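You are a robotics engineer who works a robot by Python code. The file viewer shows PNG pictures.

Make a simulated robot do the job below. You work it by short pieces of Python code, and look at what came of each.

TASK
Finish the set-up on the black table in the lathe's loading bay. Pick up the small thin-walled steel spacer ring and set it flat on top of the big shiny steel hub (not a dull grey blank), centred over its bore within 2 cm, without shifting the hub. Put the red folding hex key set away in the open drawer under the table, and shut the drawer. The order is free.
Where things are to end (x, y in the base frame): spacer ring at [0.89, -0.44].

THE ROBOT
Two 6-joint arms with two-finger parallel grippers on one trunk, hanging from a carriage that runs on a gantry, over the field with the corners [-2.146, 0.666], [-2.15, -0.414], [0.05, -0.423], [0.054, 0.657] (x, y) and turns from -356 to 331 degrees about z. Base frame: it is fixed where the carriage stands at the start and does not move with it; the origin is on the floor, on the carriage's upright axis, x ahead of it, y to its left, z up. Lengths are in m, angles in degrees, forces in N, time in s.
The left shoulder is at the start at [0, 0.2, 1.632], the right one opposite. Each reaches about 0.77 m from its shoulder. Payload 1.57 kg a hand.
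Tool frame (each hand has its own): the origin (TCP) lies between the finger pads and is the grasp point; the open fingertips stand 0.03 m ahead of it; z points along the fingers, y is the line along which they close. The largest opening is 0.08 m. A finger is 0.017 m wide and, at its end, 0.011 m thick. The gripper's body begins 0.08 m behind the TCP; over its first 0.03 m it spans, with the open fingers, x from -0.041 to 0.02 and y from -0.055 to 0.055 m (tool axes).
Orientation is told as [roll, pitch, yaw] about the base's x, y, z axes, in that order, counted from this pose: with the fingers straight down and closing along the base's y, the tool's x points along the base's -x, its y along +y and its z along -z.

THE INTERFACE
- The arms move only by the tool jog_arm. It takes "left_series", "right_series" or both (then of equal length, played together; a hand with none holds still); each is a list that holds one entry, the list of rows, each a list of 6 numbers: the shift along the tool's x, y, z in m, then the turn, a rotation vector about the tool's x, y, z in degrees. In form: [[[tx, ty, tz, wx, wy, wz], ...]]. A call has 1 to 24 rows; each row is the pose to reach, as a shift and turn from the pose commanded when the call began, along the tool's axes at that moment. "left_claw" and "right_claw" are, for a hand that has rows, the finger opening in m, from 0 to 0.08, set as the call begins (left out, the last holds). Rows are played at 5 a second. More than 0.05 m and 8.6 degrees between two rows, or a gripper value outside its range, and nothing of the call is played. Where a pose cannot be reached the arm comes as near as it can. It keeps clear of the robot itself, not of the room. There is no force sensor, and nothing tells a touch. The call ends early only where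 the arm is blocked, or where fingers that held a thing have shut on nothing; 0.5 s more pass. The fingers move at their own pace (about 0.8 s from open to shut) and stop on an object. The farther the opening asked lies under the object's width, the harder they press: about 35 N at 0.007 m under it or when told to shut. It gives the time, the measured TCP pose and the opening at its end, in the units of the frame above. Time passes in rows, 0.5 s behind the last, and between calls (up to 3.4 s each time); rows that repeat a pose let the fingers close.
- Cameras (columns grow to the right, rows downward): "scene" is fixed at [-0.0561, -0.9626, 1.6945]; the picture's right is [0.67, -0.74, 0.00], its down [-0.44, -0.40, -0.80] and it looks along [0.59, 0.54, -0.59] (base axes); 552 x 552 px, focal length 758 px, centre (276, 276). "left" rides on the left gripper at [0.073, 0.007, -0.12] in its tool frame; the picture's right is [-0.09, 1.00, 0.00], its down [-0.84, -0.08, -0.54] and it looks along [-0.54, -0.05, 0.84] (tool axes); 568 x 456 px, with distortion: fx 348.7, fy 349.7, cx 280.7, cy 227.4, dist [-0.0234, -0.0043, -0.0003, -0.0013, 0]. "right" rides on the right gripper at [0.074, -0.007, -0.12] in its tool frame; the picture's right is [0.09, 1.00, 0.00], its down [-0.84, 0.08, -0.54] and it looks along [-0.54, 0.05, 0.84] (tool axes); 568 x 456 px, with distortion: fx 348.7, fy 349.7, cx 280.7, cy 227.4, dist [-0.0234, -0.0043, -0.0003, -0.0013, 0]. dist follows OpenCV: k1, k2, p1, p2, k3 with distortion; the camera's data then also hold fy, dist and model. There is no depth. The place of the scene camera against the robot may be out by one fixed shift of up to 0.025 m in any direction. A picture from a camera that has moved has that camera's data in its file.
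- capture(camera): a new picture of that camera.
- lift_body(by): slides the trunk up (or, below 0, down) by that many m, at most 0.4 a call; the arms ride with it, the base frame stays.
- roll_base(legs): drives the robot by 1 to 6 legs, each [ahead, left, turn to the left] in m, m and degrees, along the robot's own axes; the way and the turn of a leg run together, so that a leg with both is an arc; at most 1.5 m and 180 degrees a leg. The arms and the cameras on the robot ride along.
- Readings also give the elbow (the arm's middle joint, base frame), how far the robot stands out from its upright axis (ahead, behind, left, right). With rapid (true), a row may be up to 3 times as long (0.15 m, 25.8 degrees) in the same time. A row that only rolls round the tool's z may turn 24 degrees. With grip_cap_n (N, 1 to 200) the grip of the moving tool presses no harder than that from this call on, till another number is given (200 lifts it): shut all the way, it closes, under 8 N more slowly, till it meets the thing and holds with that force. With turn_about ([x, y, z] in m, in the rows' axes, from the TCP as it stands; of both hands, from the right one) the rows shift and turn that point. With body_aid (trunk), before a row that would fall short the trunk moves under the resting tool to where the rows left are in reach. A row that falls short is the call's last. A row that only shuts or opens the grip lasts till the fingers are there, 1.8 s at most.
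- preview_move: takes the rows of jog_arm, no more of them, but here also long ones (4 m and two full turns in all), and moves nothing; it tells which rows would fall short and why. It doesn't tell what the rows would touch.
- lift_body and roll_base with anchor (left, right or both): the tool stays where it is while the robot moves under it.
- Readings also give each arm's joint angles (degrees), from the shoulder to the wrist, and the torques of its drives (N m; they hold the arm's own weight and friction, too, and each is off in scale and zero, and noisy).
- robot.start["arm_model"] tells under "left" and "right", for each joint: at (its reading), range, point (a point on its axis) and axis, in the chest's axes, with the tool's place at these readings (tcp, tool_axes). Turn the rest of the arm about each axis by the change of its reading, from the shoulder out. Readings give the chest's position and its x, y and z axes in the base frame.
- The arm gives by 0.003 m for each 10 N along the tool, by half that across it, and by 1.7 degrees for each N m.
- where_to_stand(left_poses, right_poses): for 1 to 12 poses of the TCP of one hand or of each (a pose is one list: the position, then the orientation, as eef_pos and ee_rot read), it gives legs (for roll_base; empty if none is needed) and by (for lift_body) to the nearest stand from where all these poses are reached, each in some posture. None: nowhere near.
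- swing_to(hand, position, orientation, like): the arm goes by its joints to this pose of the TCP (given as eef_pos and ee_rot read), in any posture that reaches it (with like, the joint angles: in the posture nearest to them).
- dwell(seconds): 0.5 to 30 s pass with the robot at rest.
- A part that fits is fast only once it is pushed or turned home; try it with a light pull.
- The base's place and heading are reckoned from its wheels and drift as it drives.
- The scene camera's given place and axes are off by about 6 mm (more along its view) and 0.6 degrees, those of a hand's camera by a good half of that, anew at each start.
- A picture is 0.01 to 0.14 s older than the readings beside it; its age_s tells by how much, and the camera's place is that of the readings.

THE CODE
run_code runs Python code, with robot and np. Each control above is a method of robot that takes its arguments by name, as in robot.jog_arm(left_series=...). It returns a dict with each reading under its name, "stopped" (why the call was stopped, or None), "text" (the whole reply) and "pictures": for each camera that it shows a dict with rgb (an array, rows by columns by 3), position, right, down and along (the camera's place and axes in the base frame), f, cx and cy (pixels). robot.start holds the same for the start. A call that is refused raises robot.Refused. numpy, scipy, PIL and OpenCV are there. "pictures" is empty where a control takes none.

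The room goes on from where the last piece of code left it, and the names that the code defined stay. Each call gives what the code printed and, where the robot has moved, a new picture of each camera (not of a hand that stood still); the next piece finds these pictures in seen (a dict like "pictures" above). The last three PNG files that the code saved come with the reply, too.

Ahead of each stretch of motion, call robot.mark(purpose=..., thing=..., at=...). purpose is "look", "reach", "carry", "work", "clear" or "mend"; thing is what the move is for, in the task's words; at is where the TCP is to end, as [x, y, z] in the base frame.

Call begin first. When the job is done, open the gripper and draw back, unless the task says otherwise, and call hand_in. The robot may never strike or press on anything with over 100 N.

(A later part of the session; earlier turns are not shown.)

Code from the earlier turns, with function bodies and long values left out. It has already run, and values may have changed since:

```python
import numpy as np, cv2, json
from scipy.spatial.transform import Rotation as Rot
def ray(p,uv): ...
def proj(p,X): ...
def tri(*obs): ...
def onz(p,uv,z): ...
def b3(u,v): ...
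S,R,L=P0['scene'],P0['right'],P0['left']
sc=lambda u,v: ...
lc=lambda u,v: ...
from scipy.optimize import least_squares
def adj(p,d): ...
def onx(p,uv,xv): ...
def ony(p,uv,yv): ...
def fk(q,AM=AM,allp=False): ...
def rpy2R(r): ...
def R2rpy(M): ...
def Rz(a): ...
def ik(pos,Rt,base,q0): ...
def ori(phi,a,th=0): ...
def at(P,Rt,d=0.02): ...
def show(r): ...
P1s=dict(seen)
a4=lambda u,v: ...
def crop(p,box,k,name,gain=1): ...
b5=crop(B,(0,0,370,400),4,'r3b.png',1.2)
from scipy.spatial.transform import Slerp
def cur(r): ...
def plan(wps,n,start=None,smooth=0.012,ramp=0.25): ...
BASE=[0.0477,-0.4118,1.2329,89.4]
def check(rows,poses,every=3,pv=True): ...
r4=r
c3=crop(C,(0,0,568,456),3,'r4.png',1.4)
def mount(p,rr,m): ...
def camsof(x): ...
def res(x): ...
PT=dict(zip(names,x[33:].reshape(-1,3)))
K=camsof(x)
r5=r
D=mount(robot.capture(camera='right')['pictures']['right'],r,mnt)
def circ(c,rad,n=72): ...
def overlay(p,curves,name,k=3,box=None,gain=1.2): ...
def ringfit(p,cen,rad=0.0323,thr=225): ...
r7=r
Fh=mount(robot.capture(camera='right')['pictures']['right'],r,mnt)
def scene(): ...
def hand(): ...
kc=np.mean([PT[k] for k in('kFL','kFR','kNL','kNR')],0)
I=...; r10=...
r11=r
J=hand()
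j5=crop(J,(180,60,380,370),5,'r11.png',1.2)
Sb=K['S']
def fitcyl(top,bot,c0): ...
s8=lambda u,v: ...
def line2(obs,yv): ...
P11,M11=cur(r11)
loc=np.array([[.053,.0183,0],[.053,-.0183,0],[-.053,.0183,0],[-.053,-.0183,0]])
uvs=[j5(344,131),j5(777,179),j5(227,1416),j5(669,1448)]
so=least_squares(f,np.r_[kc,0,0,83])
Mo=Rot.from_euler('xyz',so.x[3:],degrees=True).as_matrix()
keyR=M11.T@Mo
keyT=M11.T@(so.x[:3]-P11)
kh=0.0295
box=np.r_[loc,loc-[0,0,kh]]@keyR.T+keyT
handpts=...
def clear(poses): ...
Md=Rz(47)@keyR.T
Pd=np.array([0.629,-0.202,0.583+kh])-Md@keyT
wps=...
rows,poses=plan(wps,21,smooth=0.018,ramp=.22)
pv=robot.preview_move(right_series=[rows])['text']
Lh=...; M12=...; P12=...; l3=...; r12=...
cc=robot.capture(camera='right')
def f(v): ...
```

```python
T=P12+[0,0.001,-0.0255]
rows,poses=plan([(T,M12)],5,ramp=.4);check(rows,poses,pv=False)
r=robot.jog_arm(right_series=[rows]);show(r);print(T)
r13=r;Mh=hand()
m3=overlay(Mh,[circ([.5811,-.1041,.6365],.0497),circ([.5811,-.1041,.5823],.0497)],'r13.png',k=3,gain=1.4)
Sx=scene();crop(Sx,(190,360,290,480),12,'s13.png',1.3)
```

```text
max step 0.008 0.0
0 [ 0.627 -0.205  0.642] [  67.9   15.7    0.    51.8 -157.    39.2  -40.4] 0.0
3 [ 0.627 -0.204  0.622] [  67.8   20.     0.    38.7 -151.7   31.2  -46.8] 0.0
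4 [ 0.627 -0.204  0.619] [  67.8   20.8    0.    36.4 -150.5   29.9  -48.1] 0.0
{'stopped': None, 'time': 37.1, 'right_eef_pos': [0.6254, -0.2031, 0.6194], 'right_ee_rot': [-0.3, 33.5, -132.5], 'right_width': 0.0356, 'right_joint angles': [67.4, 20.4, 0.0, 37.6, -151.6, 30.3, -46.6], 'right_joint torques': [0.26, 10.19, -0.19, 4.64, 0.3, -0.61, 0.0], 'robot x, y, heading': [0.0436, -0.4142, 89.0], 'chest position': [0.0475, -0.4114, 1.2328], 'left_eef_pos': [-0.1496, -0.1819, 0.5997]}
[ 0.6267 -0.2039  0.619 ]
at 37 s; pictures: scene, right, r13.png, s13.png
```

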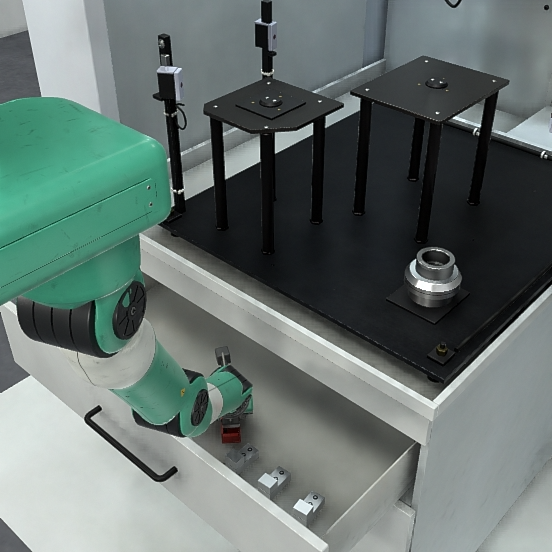

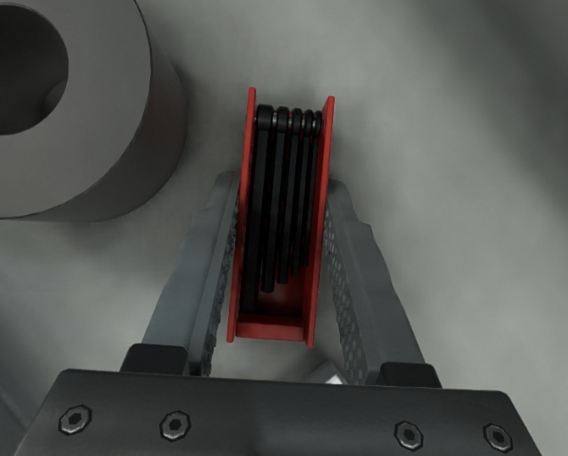

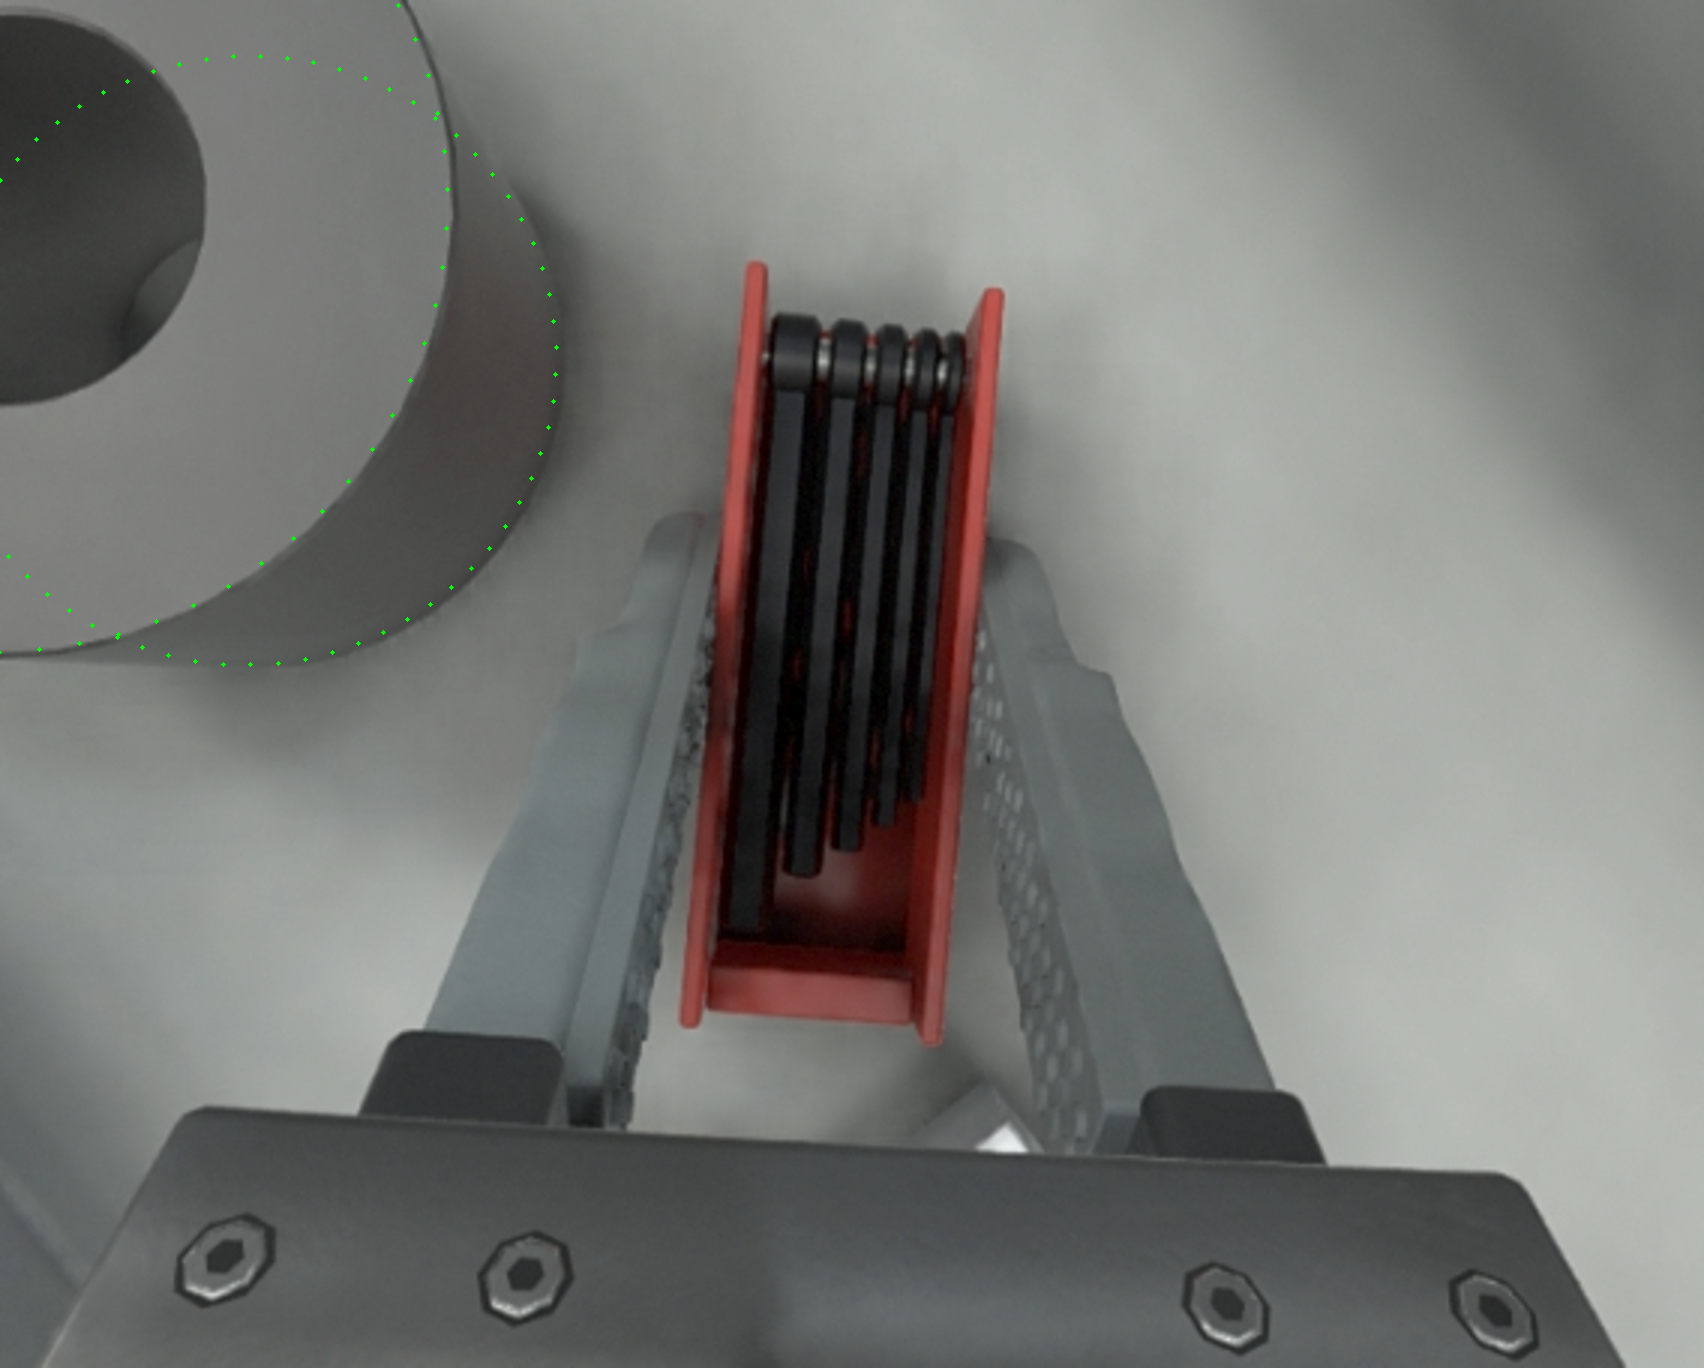

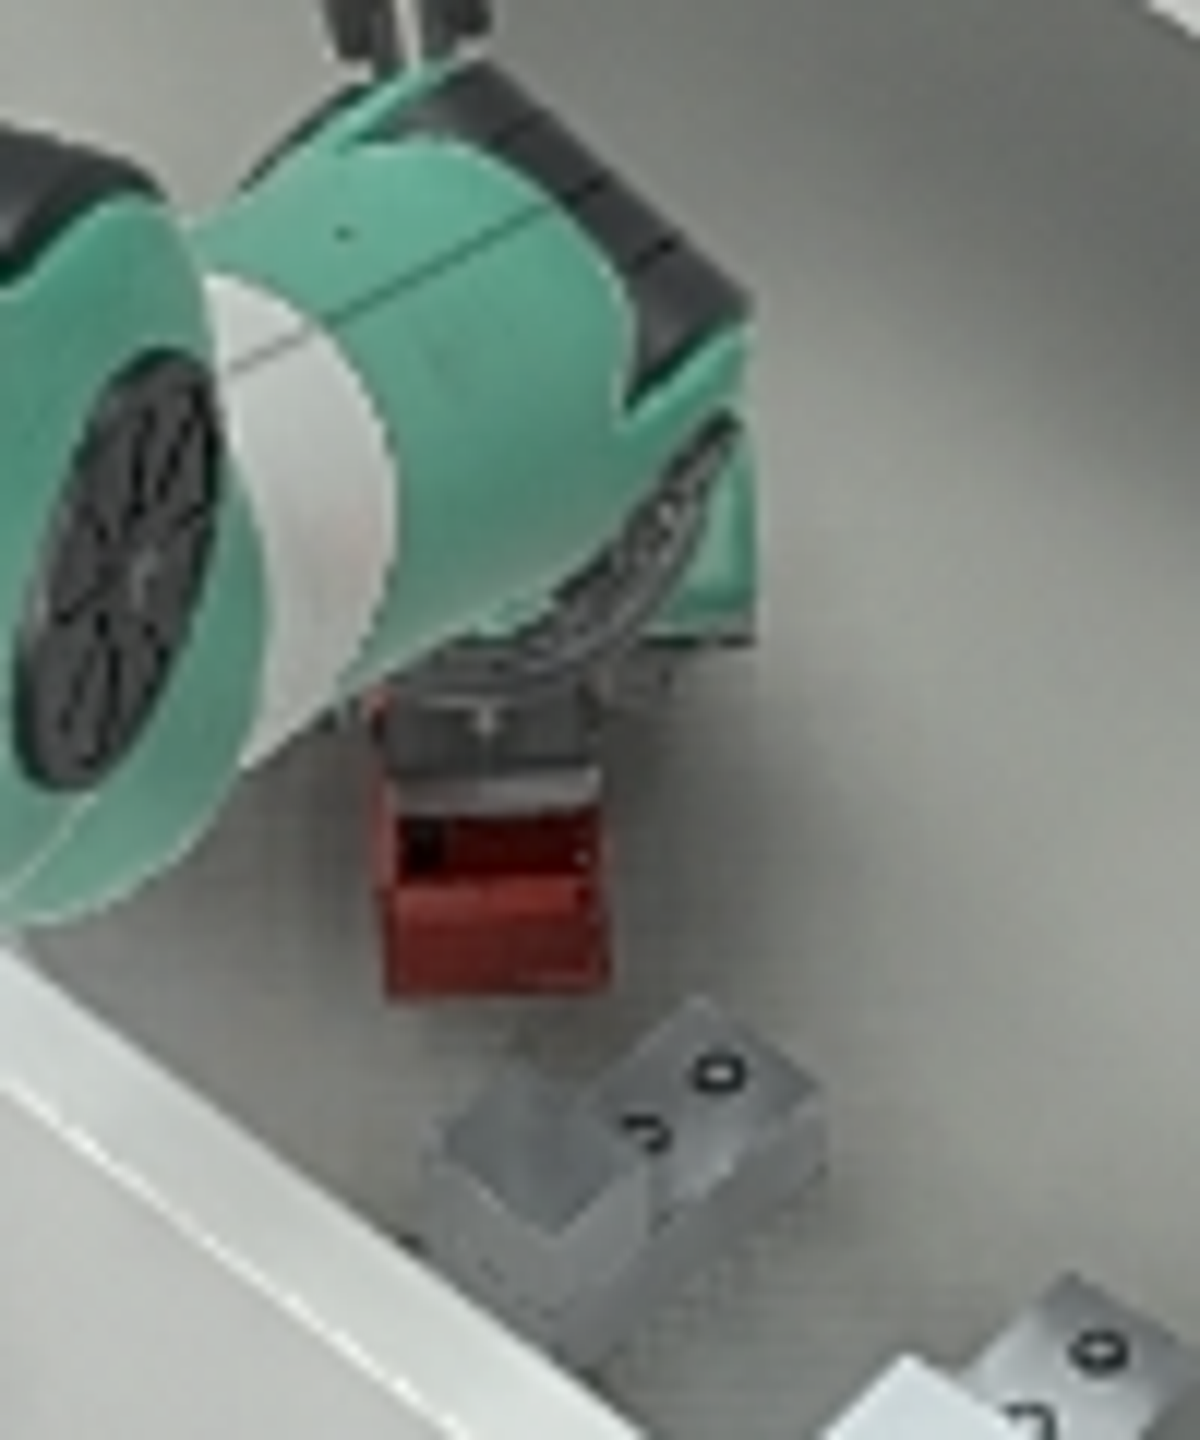

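```python
P13,M13=cur(r13)
row0=np.r_[np.array([0,0,-.0015])@M13,0,0,0].round(5).tolist()
out=np.array([0.555,-0.25,0.795])
rows,poses=plan([(P13+[-0.008,-0.009,0.06],M13),(out,ori(38,54))],9,smooth=.02,ramp=.3);check(rows,poses,every=2,pv=False)
bx_=box;box=np.array([[0,0,.03]]);clear(poses);box=bx_
pv=robot.preview_move(right_series=[[row0]*4+rows])['text'];print(pv)
if 'every row is in reach' in pv:
    robot.mark(purpose='clear',thing='red folding hex key set',at=out.round(3).tolist())
    r=robot.jog_arm(right_series=[[row0]*4+rows],right_claw=0.056);show(r)
    r14=r;Nh=hand();n3=crop(Nh,(0,0,568,456),3,'r14.png',1.2)
```

```text
max step 0.029 1.6
0 [ 0.624 -0.204  0.628] [  67.7   17.8    0.    44.3 -154.2   34.2  -43.8] 0.0
2 [ 0.616 -0.212  0.673] [  68.6    9.3    0.    69.3 -160.4   49.7  -35.9] 0.0
4 [ 0.593 -0.227  0.724] [  71.1    1.5    0.    90.9 -159.9   63.   -36.2] 0.0
6 [ 0.567 -0.242  0.772] [  74.6   -4.4    0.   108.1 -157.3   74.1  -38.3] 0.0
8 [ 0.555 -0.25   0.795] [  76.5   -6.5    0.   115.3 -155.7   79.3  -39.3] 0.0
0 rim 0.033 front 0.044 keylow 0.603 | 1 rim 0.036 front 0.049 keylow 0.621 | 2 rim 0.041 front 0.047 keylow 0.648 | 3 rim 0.052 front 0.043 keylow 0.674 | 4 rim 0.068 front 0.041 keylow 0.699 | 5 rim 0.082 front 0.049 keylow 0.724 | 6 rim 0.094 front 0.067 keylow 0.748 | 7 rim 0.103 front 0.081 keylow 0.764 | 8 rim 0.107 front 0.088 keylow 0.771 | every row is in reach
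{'stopped': None, 'time': 40.4, 'right_eef_pos': [0.5551, -0.2501, 0.7943], 'right_ee_rot': [0.1, 38.1, -126.1], 'right_width': 0.0556, 'right_joint angles': [76.3, -6.5, 0.0, 115.3, -155.8, 79.1, -39.0], 'right_joint torques': [0.26, 4.9, -0.51, 4.73, 0.32, -0.37, 0.05], 'robot x, y, heading': [0.0436, -0.4142, 89.0], 'chest position': [0.0477, -0.4113, 1.2328], 'left_eef_pos': [-0.1494, -0.1818, 0.5997]}
at 40 s; pictures: scene, right, r14.png
```

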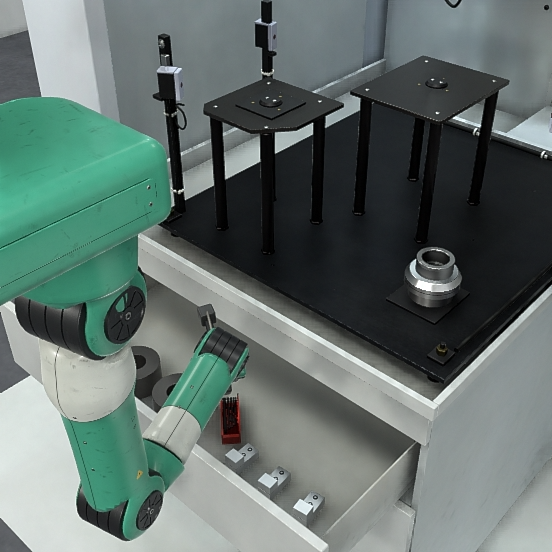

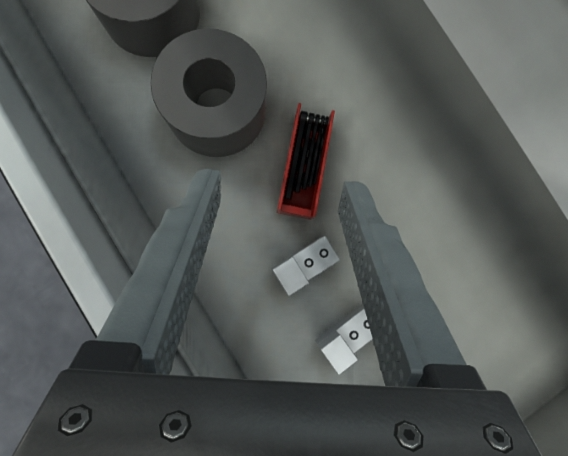

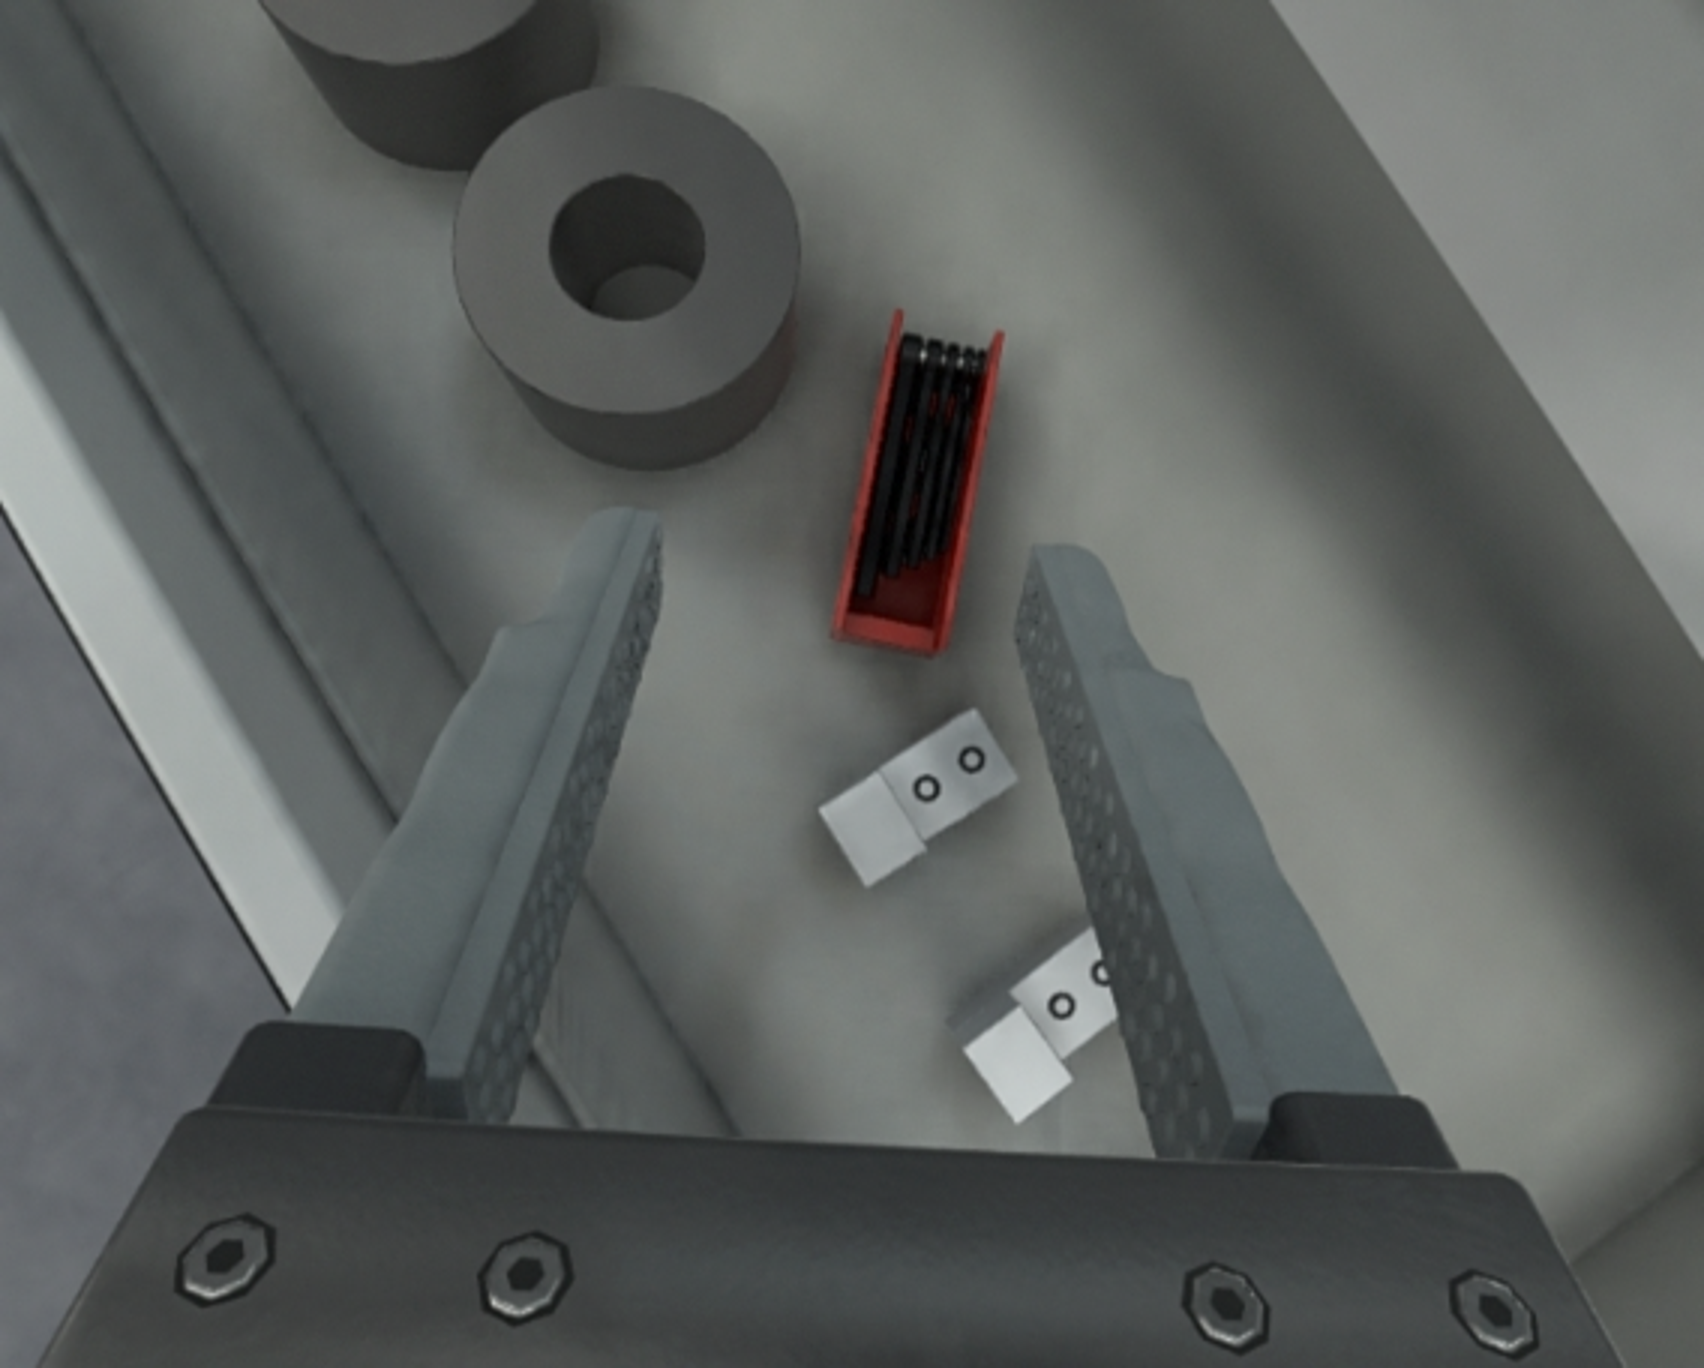

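```python
print('front top outer',line2([(Nh,n3(2,503),n3(292,1005)),(Sb,s8(2,402),s8(1320,1435))],-0.25))
print('front top inner',line2([(Nh,n3(2,318),n3(338,915)),(Sb,s8(68,376),s8(1450,1437))],-0.25))
print('apron lower',line2([(Nh,n3(1271,1),n3(1702,660)),(Sb,s8(1165,2),s8(1598,268)),(K['B'],b5(525,252),b5(1350,1533))],-0.25),line2([(Nh,n3(1271,1),n3(1702,660)),(K['B'],b5(525,252),b5(1350,1533))],-0.25))
print('handle',onx(Sb,b3(528,1408),.449),onz(Sb,b3(478,1437),.657),onz(Sb,b3(258,1255),.657))
r5c=lambda u,v:((u+.5)/5-.5,50+(v+.5)/5-.5);Rr=P1s['right']
print('rim corner',tri((Rr,r5c(505,337)),(Sb,b3(1308,1224))),'apron corner',tri((Rr,r5c(527,462)),(Sb,b3(1277,1337))),'door corner',tri((Rr,r5c(627,630)),(Sb,b3(1233,1545))))
Ma=ori(44,54);Mb=ori(58,38)
Pa=np.array([0.405,-0.272,0.732])
rows,poses=plan([(np.array([0.402,-0.272,0.805]),ori(42,54)),(Pa,Ma)],12,smooth=.016,ramp=.3);check(rows,poses,every=1)
cpt=np.array([.006,.008,.029])
ca=Pa+Ma@cpt;print('tip',ca)
sl=Slerp([0,1],Rot.from_matrix([Ma,Mb]));q=[90,-40,0,120,-135,60,-70]
for t in np.linspace(0,1,9):
    M=sl(t).as_matrix();P=np.array([ca[0]+t*(0.70-ca[0]),ca[1],ca[2]])-M@cpt;q,e=ik(P,M,BASE,q)
    hp=P+handpts@M.T;print(P.round(3),q,e,'hand behind tip',((P+M@cpt)[0]-hp[:,0].max()).round(3))
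```

```text
front top outer [0.4475 0.7388]
front top inner [0.4618 0.7391]
apron lower [0.7011 0.7439] [0.7011 0.744 ]
handle [ 0.449  -0.2525  0.6487] [ 0.4127 -0.2526  0.657 ] [ 0.4122 -0.0493  0.657 ]
rim corner (array([ 0.6922, -0.5888,  0.8461]), [0.0003, 0.0003]) apron corner (array([ 0.7136, -0.5715,  0.7292]), [0.0008, 0.0008]) door corner (array([ 0.701 , -0.5731,  0.5621]), [0.0007, 0.0007])
max step 0.025 0.7
0 [ 0.549 -0.251  0.795] [  76.4   -7.9    0.   116.4 -155.7   78.8  -39.3] 0.0
1 [ 0.536 -0.253  0.796] [  76.3  -10.5    0.   118.8 -155.5   78.4  -39.3] 0.0
2 [ 0.517 -0.256  0.797] [  76.1  -14.5    0.   122.4 -155.2   77.4  -39.4] 0.0
3 [ 0.492 -0.259  0.799] [  75.8  -19.7    0.   126.3 -154.8   75.7  -39.8] 0.0
4 [ 0.467 -0.263  0.8  ] [  75.4  -25.     0.   129.8 -154.3   73.4  -40.4] 0.0
5 [ 0.442 -0.266  0.802] [  74.7  -30.5    0.   132.7 -153.9   70.3  -41.1] 0.0
6 [ 0.419 -0.27   0.802] [  73.8  -35.9    0.   134.6 -153.3   66.4  -42.1] 0.0
7 [ 0.405 -0.272  0.793] [  73.4  -39.1    0.   132.9 -151.9   61.4  -44.4] 0.0
8 [ 0.404 -0.272  0.771] [  74.3  -39.2    0.   127.2 -149.    56.3  -49. ] 0.0
9 [ 0.404 -0.272  0.751] [  75.3  -38.3    0.   121.7 -146.2   52.5  -53.4] 0.0
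10 [ 0.405 -0.272  0.738] [  76.   -37.6    0.   118.  -144.1   50.2  -56.5] 0.0
11 [ 0.405 -0.272  0.732] [  76.3  -37.3    0.   116.2 -143.1   49.2  -58. ] 0.0
every row is in reach
tip [ 0.42585003 -0.25691281  0.7153071 ]
[ 0.405 -0.272  0.732] [  76.3  -37.3    0.   116.2 -143.1   49.2  -58. ] 0.0 hand behind tip 0.001
[ 0.438 -0.272  0.731] [  79.7  -32.4    0.   113.1 -141.4   50.4  -59.5] 0.0 hand behind tip 0.005
[ 0.472 -0.271  0.73 ] [  81.5  -27.4    0.   109.3 -140.3   50.3  -59.6] 0.0 hand behind tip 0.01
[ 0.505 -0.271  0.73 ] [  82.5  -22.4    0.   105.  -139.2   49.2  -59.4] 0.0 hand behind tip 0.015
[ 0.539 -0.27   0.729] [  83.1  -17.4    0.   100.  -138.    47.3  -59.3] 0.0 hand behind tip 0.019
[ 0.572 -0.27   0.728] [  83.4  -12.3    0.    94.3 -136.5   44.9  -59.5] 0.0 hand behind tip 0.024
[ 0.606 -0.269  0.727] [  83.5   -7.     0.    87.8 -134.5   41.9  -60.4] 0.0 hand behind tip 0.029
[ 0.64  -0.268  0.726] [  83.5   -1.5    0.    80.4 -131.6   38.4  -62.2] 0.0 hand behind tip 0.033
[ 0.673 -0.268  0.726] [  83.5    4.4    0.    71.7 -127.3   34.4  -65.7] 0.0 hand behind tip 0.038
at 40 s; pictures: scene
```

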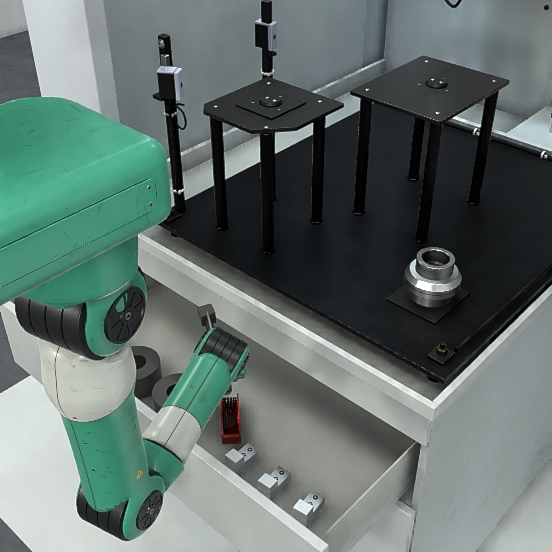

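```python
Pa=np.array([0.407,-0.272,0.722])
rows,poses=plan([(np.array([0.402,-0.272,0.803]),ori(42,54)),(Pa,Ma)],12,smooth=.016,ramp=.3)
robot.mark(purpose='reach',thing='drawer',at=Pa.round(3).tolist())
r=robot.jog_arm(right_series=[rows],right_claw=0.0);show(r)
r15=r;Oh=hand()
yy=np.linspace(-.5,.1,60)
o3=overlay(Oh,[np.c_[0*yy+.4475,yy,0*yy+.739],np.c_[0*yy+.4618,yy,0*yy+.739],np.c_[0*yy+.701,yy,0*yy+.744]],'r15.png')
```

```text
{'stopped': None, 'time': 43.5, 'right_eef_pos': [0.4072, -0.2725, 0.7232], 'right_ee_rot': [-0.1, 43.9, -125.8], 'right_width': 0.0, 'right_joint angles': [75.7, -36.1, 0.0, 113.9, -142.9, 48.2, -58.4], 'right_joint torques': [-0.6, -0.73, -0.05, 4.6, 0.29, -0.42, 0.13], 'robot x, y, heading': [0.0436, -0.4142, 89.0], 'chest position': [0.0477, -0.4113, 1.2328], 'left_eef_pos': [-0.1494, -0.1818, 0.5997]}
at 43 s; pictures: scene, right, r15.png
```

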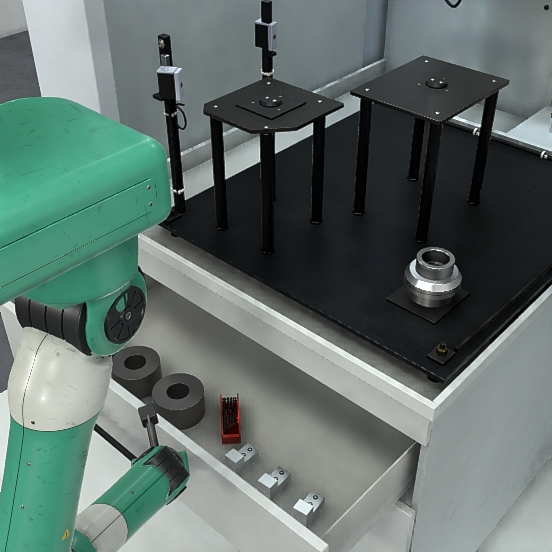

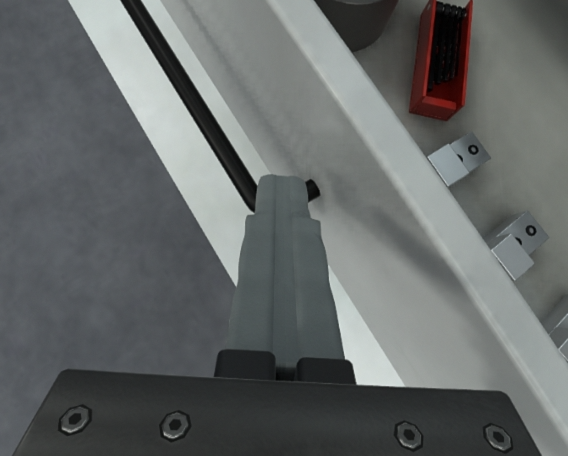

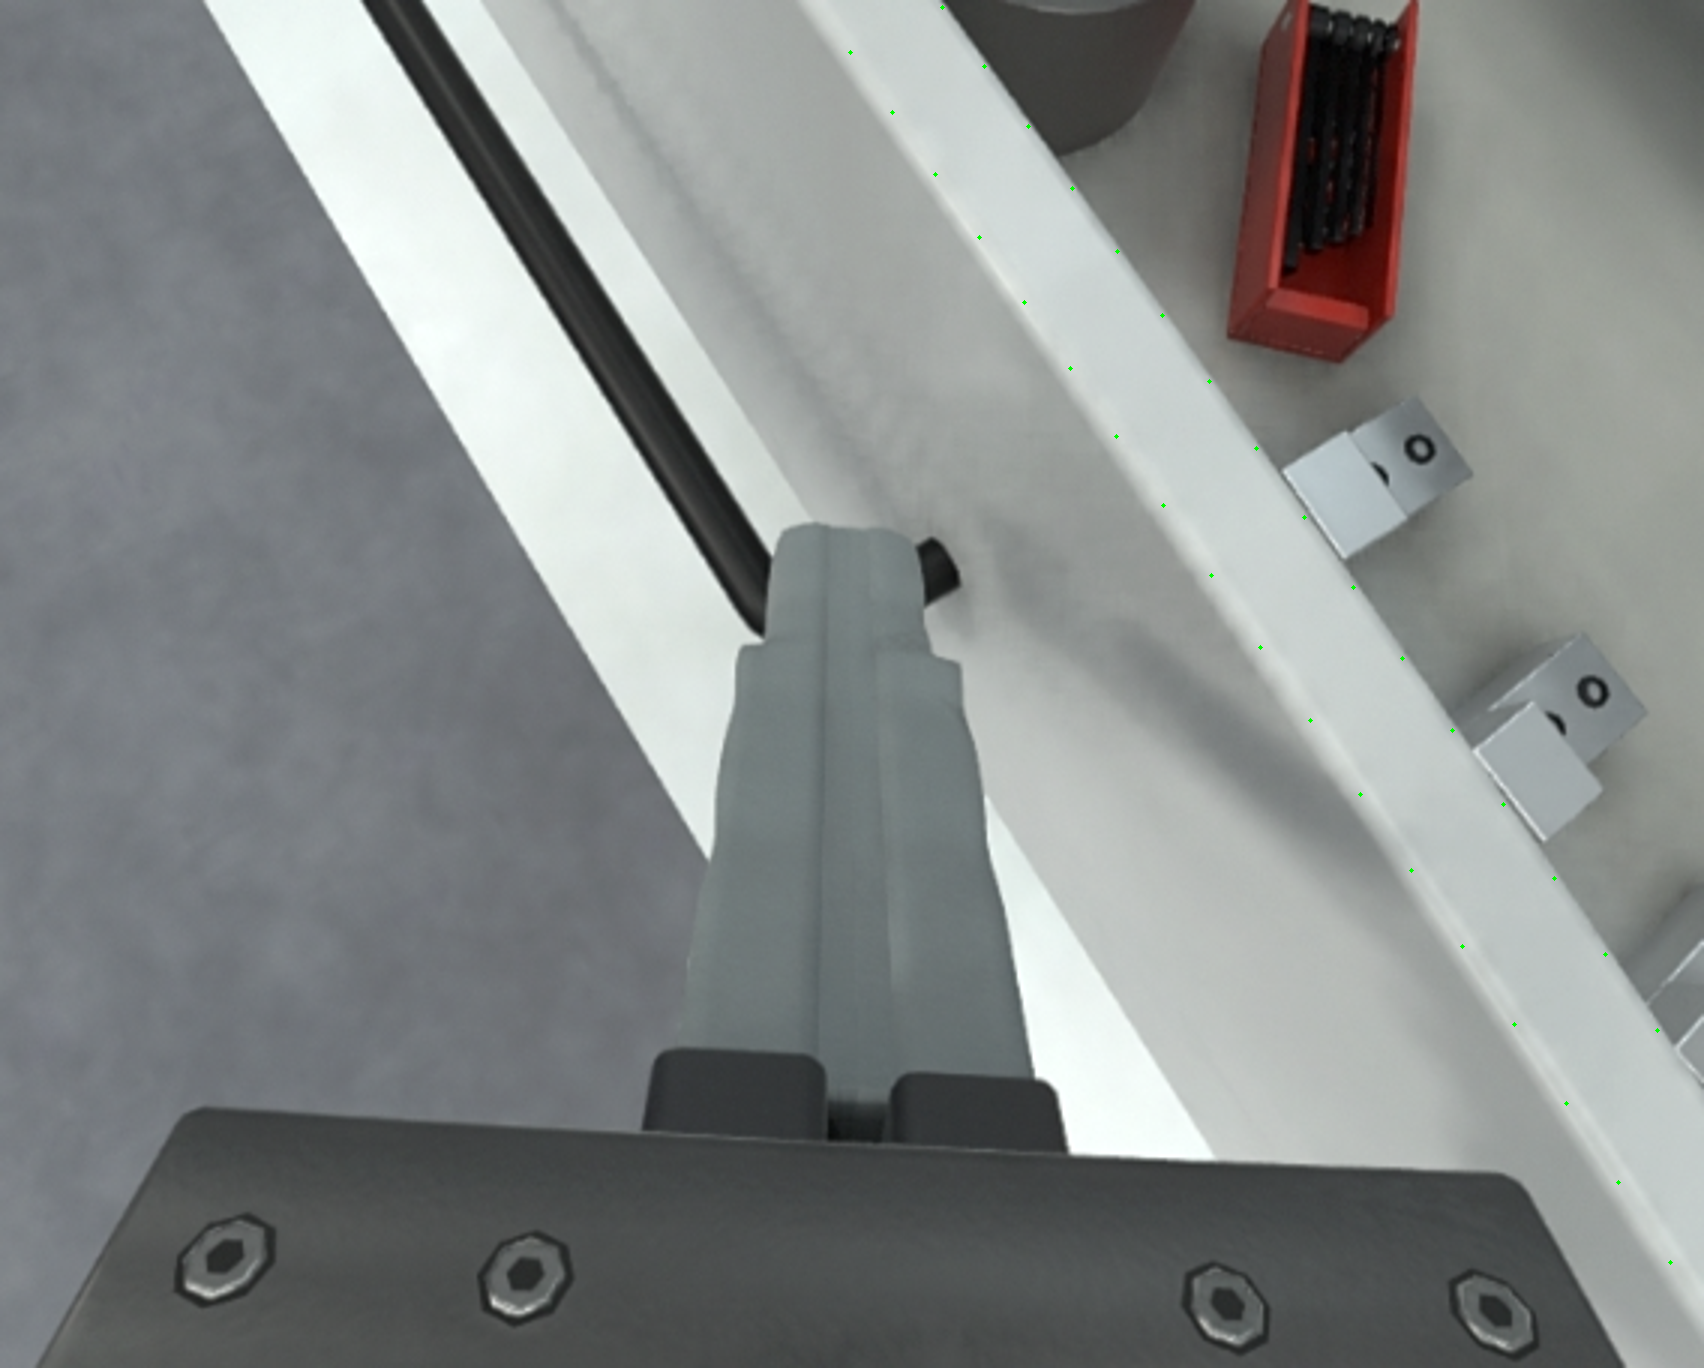

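```python
P15,M15=cur(r15);ca=P15+M15@cpt
Pb=np.array([0.68,ca[1],ca[2]])-Mb@cpt
rows,poses=plan([(Pb,Mb)],20,ramp=.33);check(rows,poses,every=5,pv=False)
pv=robot.preview_move(right_series=[rows])['text'];print(pv)
if 'every row is in reach' in pv:
    robot.mark(purpose='work',thing='drawer',at=(Pb+[0.02,0,0]).round(3).tolist())
    r=robot.jog_arm(right_series=[rows]);show(r);print(Pb)
    r16=r;Qh=hand();P16,M16=cur(r);tx=(P16+M16@cpt)[0];print('tip x',tx)
    q3=overlay(Qh,[np.c_[0*yy+tx,yy,0*yy+.739],np.c_[0*yy+.701,yy,0*yy+.744]],'r16.png')
    S16=scene();s16=crop(S16,(330,370,480,552),8,'s16.png')
    crop(S,(330,370,480,552),8,'s0c.png')
```

```text
max step 0.017 1.5
0 [ 0.41  -0.272  0.723] [  77.8  -35.8    0.   113.4 -141.6   49.2  -60.8] 0.0
5 [ 0.463 -0.272  0.722] [  81.4  -28.2    0.   107.8 -139.2   49.   -61.7] 0.0
10 [ 0.547 -0.27   0.72 ] [  83.1  -15.9    0.    95.8 -135.6   44.2  -61.6] 0.0
15 [ 0.626 -0.269  0.717] [  83.2   -3.5    0.    80.1 -129.4   36.5  -64.7] 0.0
19 [ 0.653 -0.268  0.717] [  83.1    1.1    0.    73.4 -125.6   33.2  -67.6] 0.0
every row is in reach
{'stopped': None, 'time': 48.0, 'right_eef_pos': [0.6505, -0.2684, 0.7153], 'right_ee_rot': [0.0, 57.8, -142.0], 'right_width': 0.0, 'right_joint angles': [82.9, 0.9, 0.0, 73.8, -126.2, 33.2, -66.9], 'right_joint torques': [1.85, 9.06, -0.41, 5.99, 0.2, -1.54, 0.13], 'robot x, y, heading': [0.0436, -0.4142, 89.0], 'chest position': [0.0467, -0.4124, 1.2322], 'left_eef_pos': [-0.1499, -0.1805, 0.6]}
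[ 0.65318936 -0.26812097  0.71673377]
tip x 0.6772822353394932
at 48 s; pictures: scene, right, r16.png, s16.png, s0c.png
```

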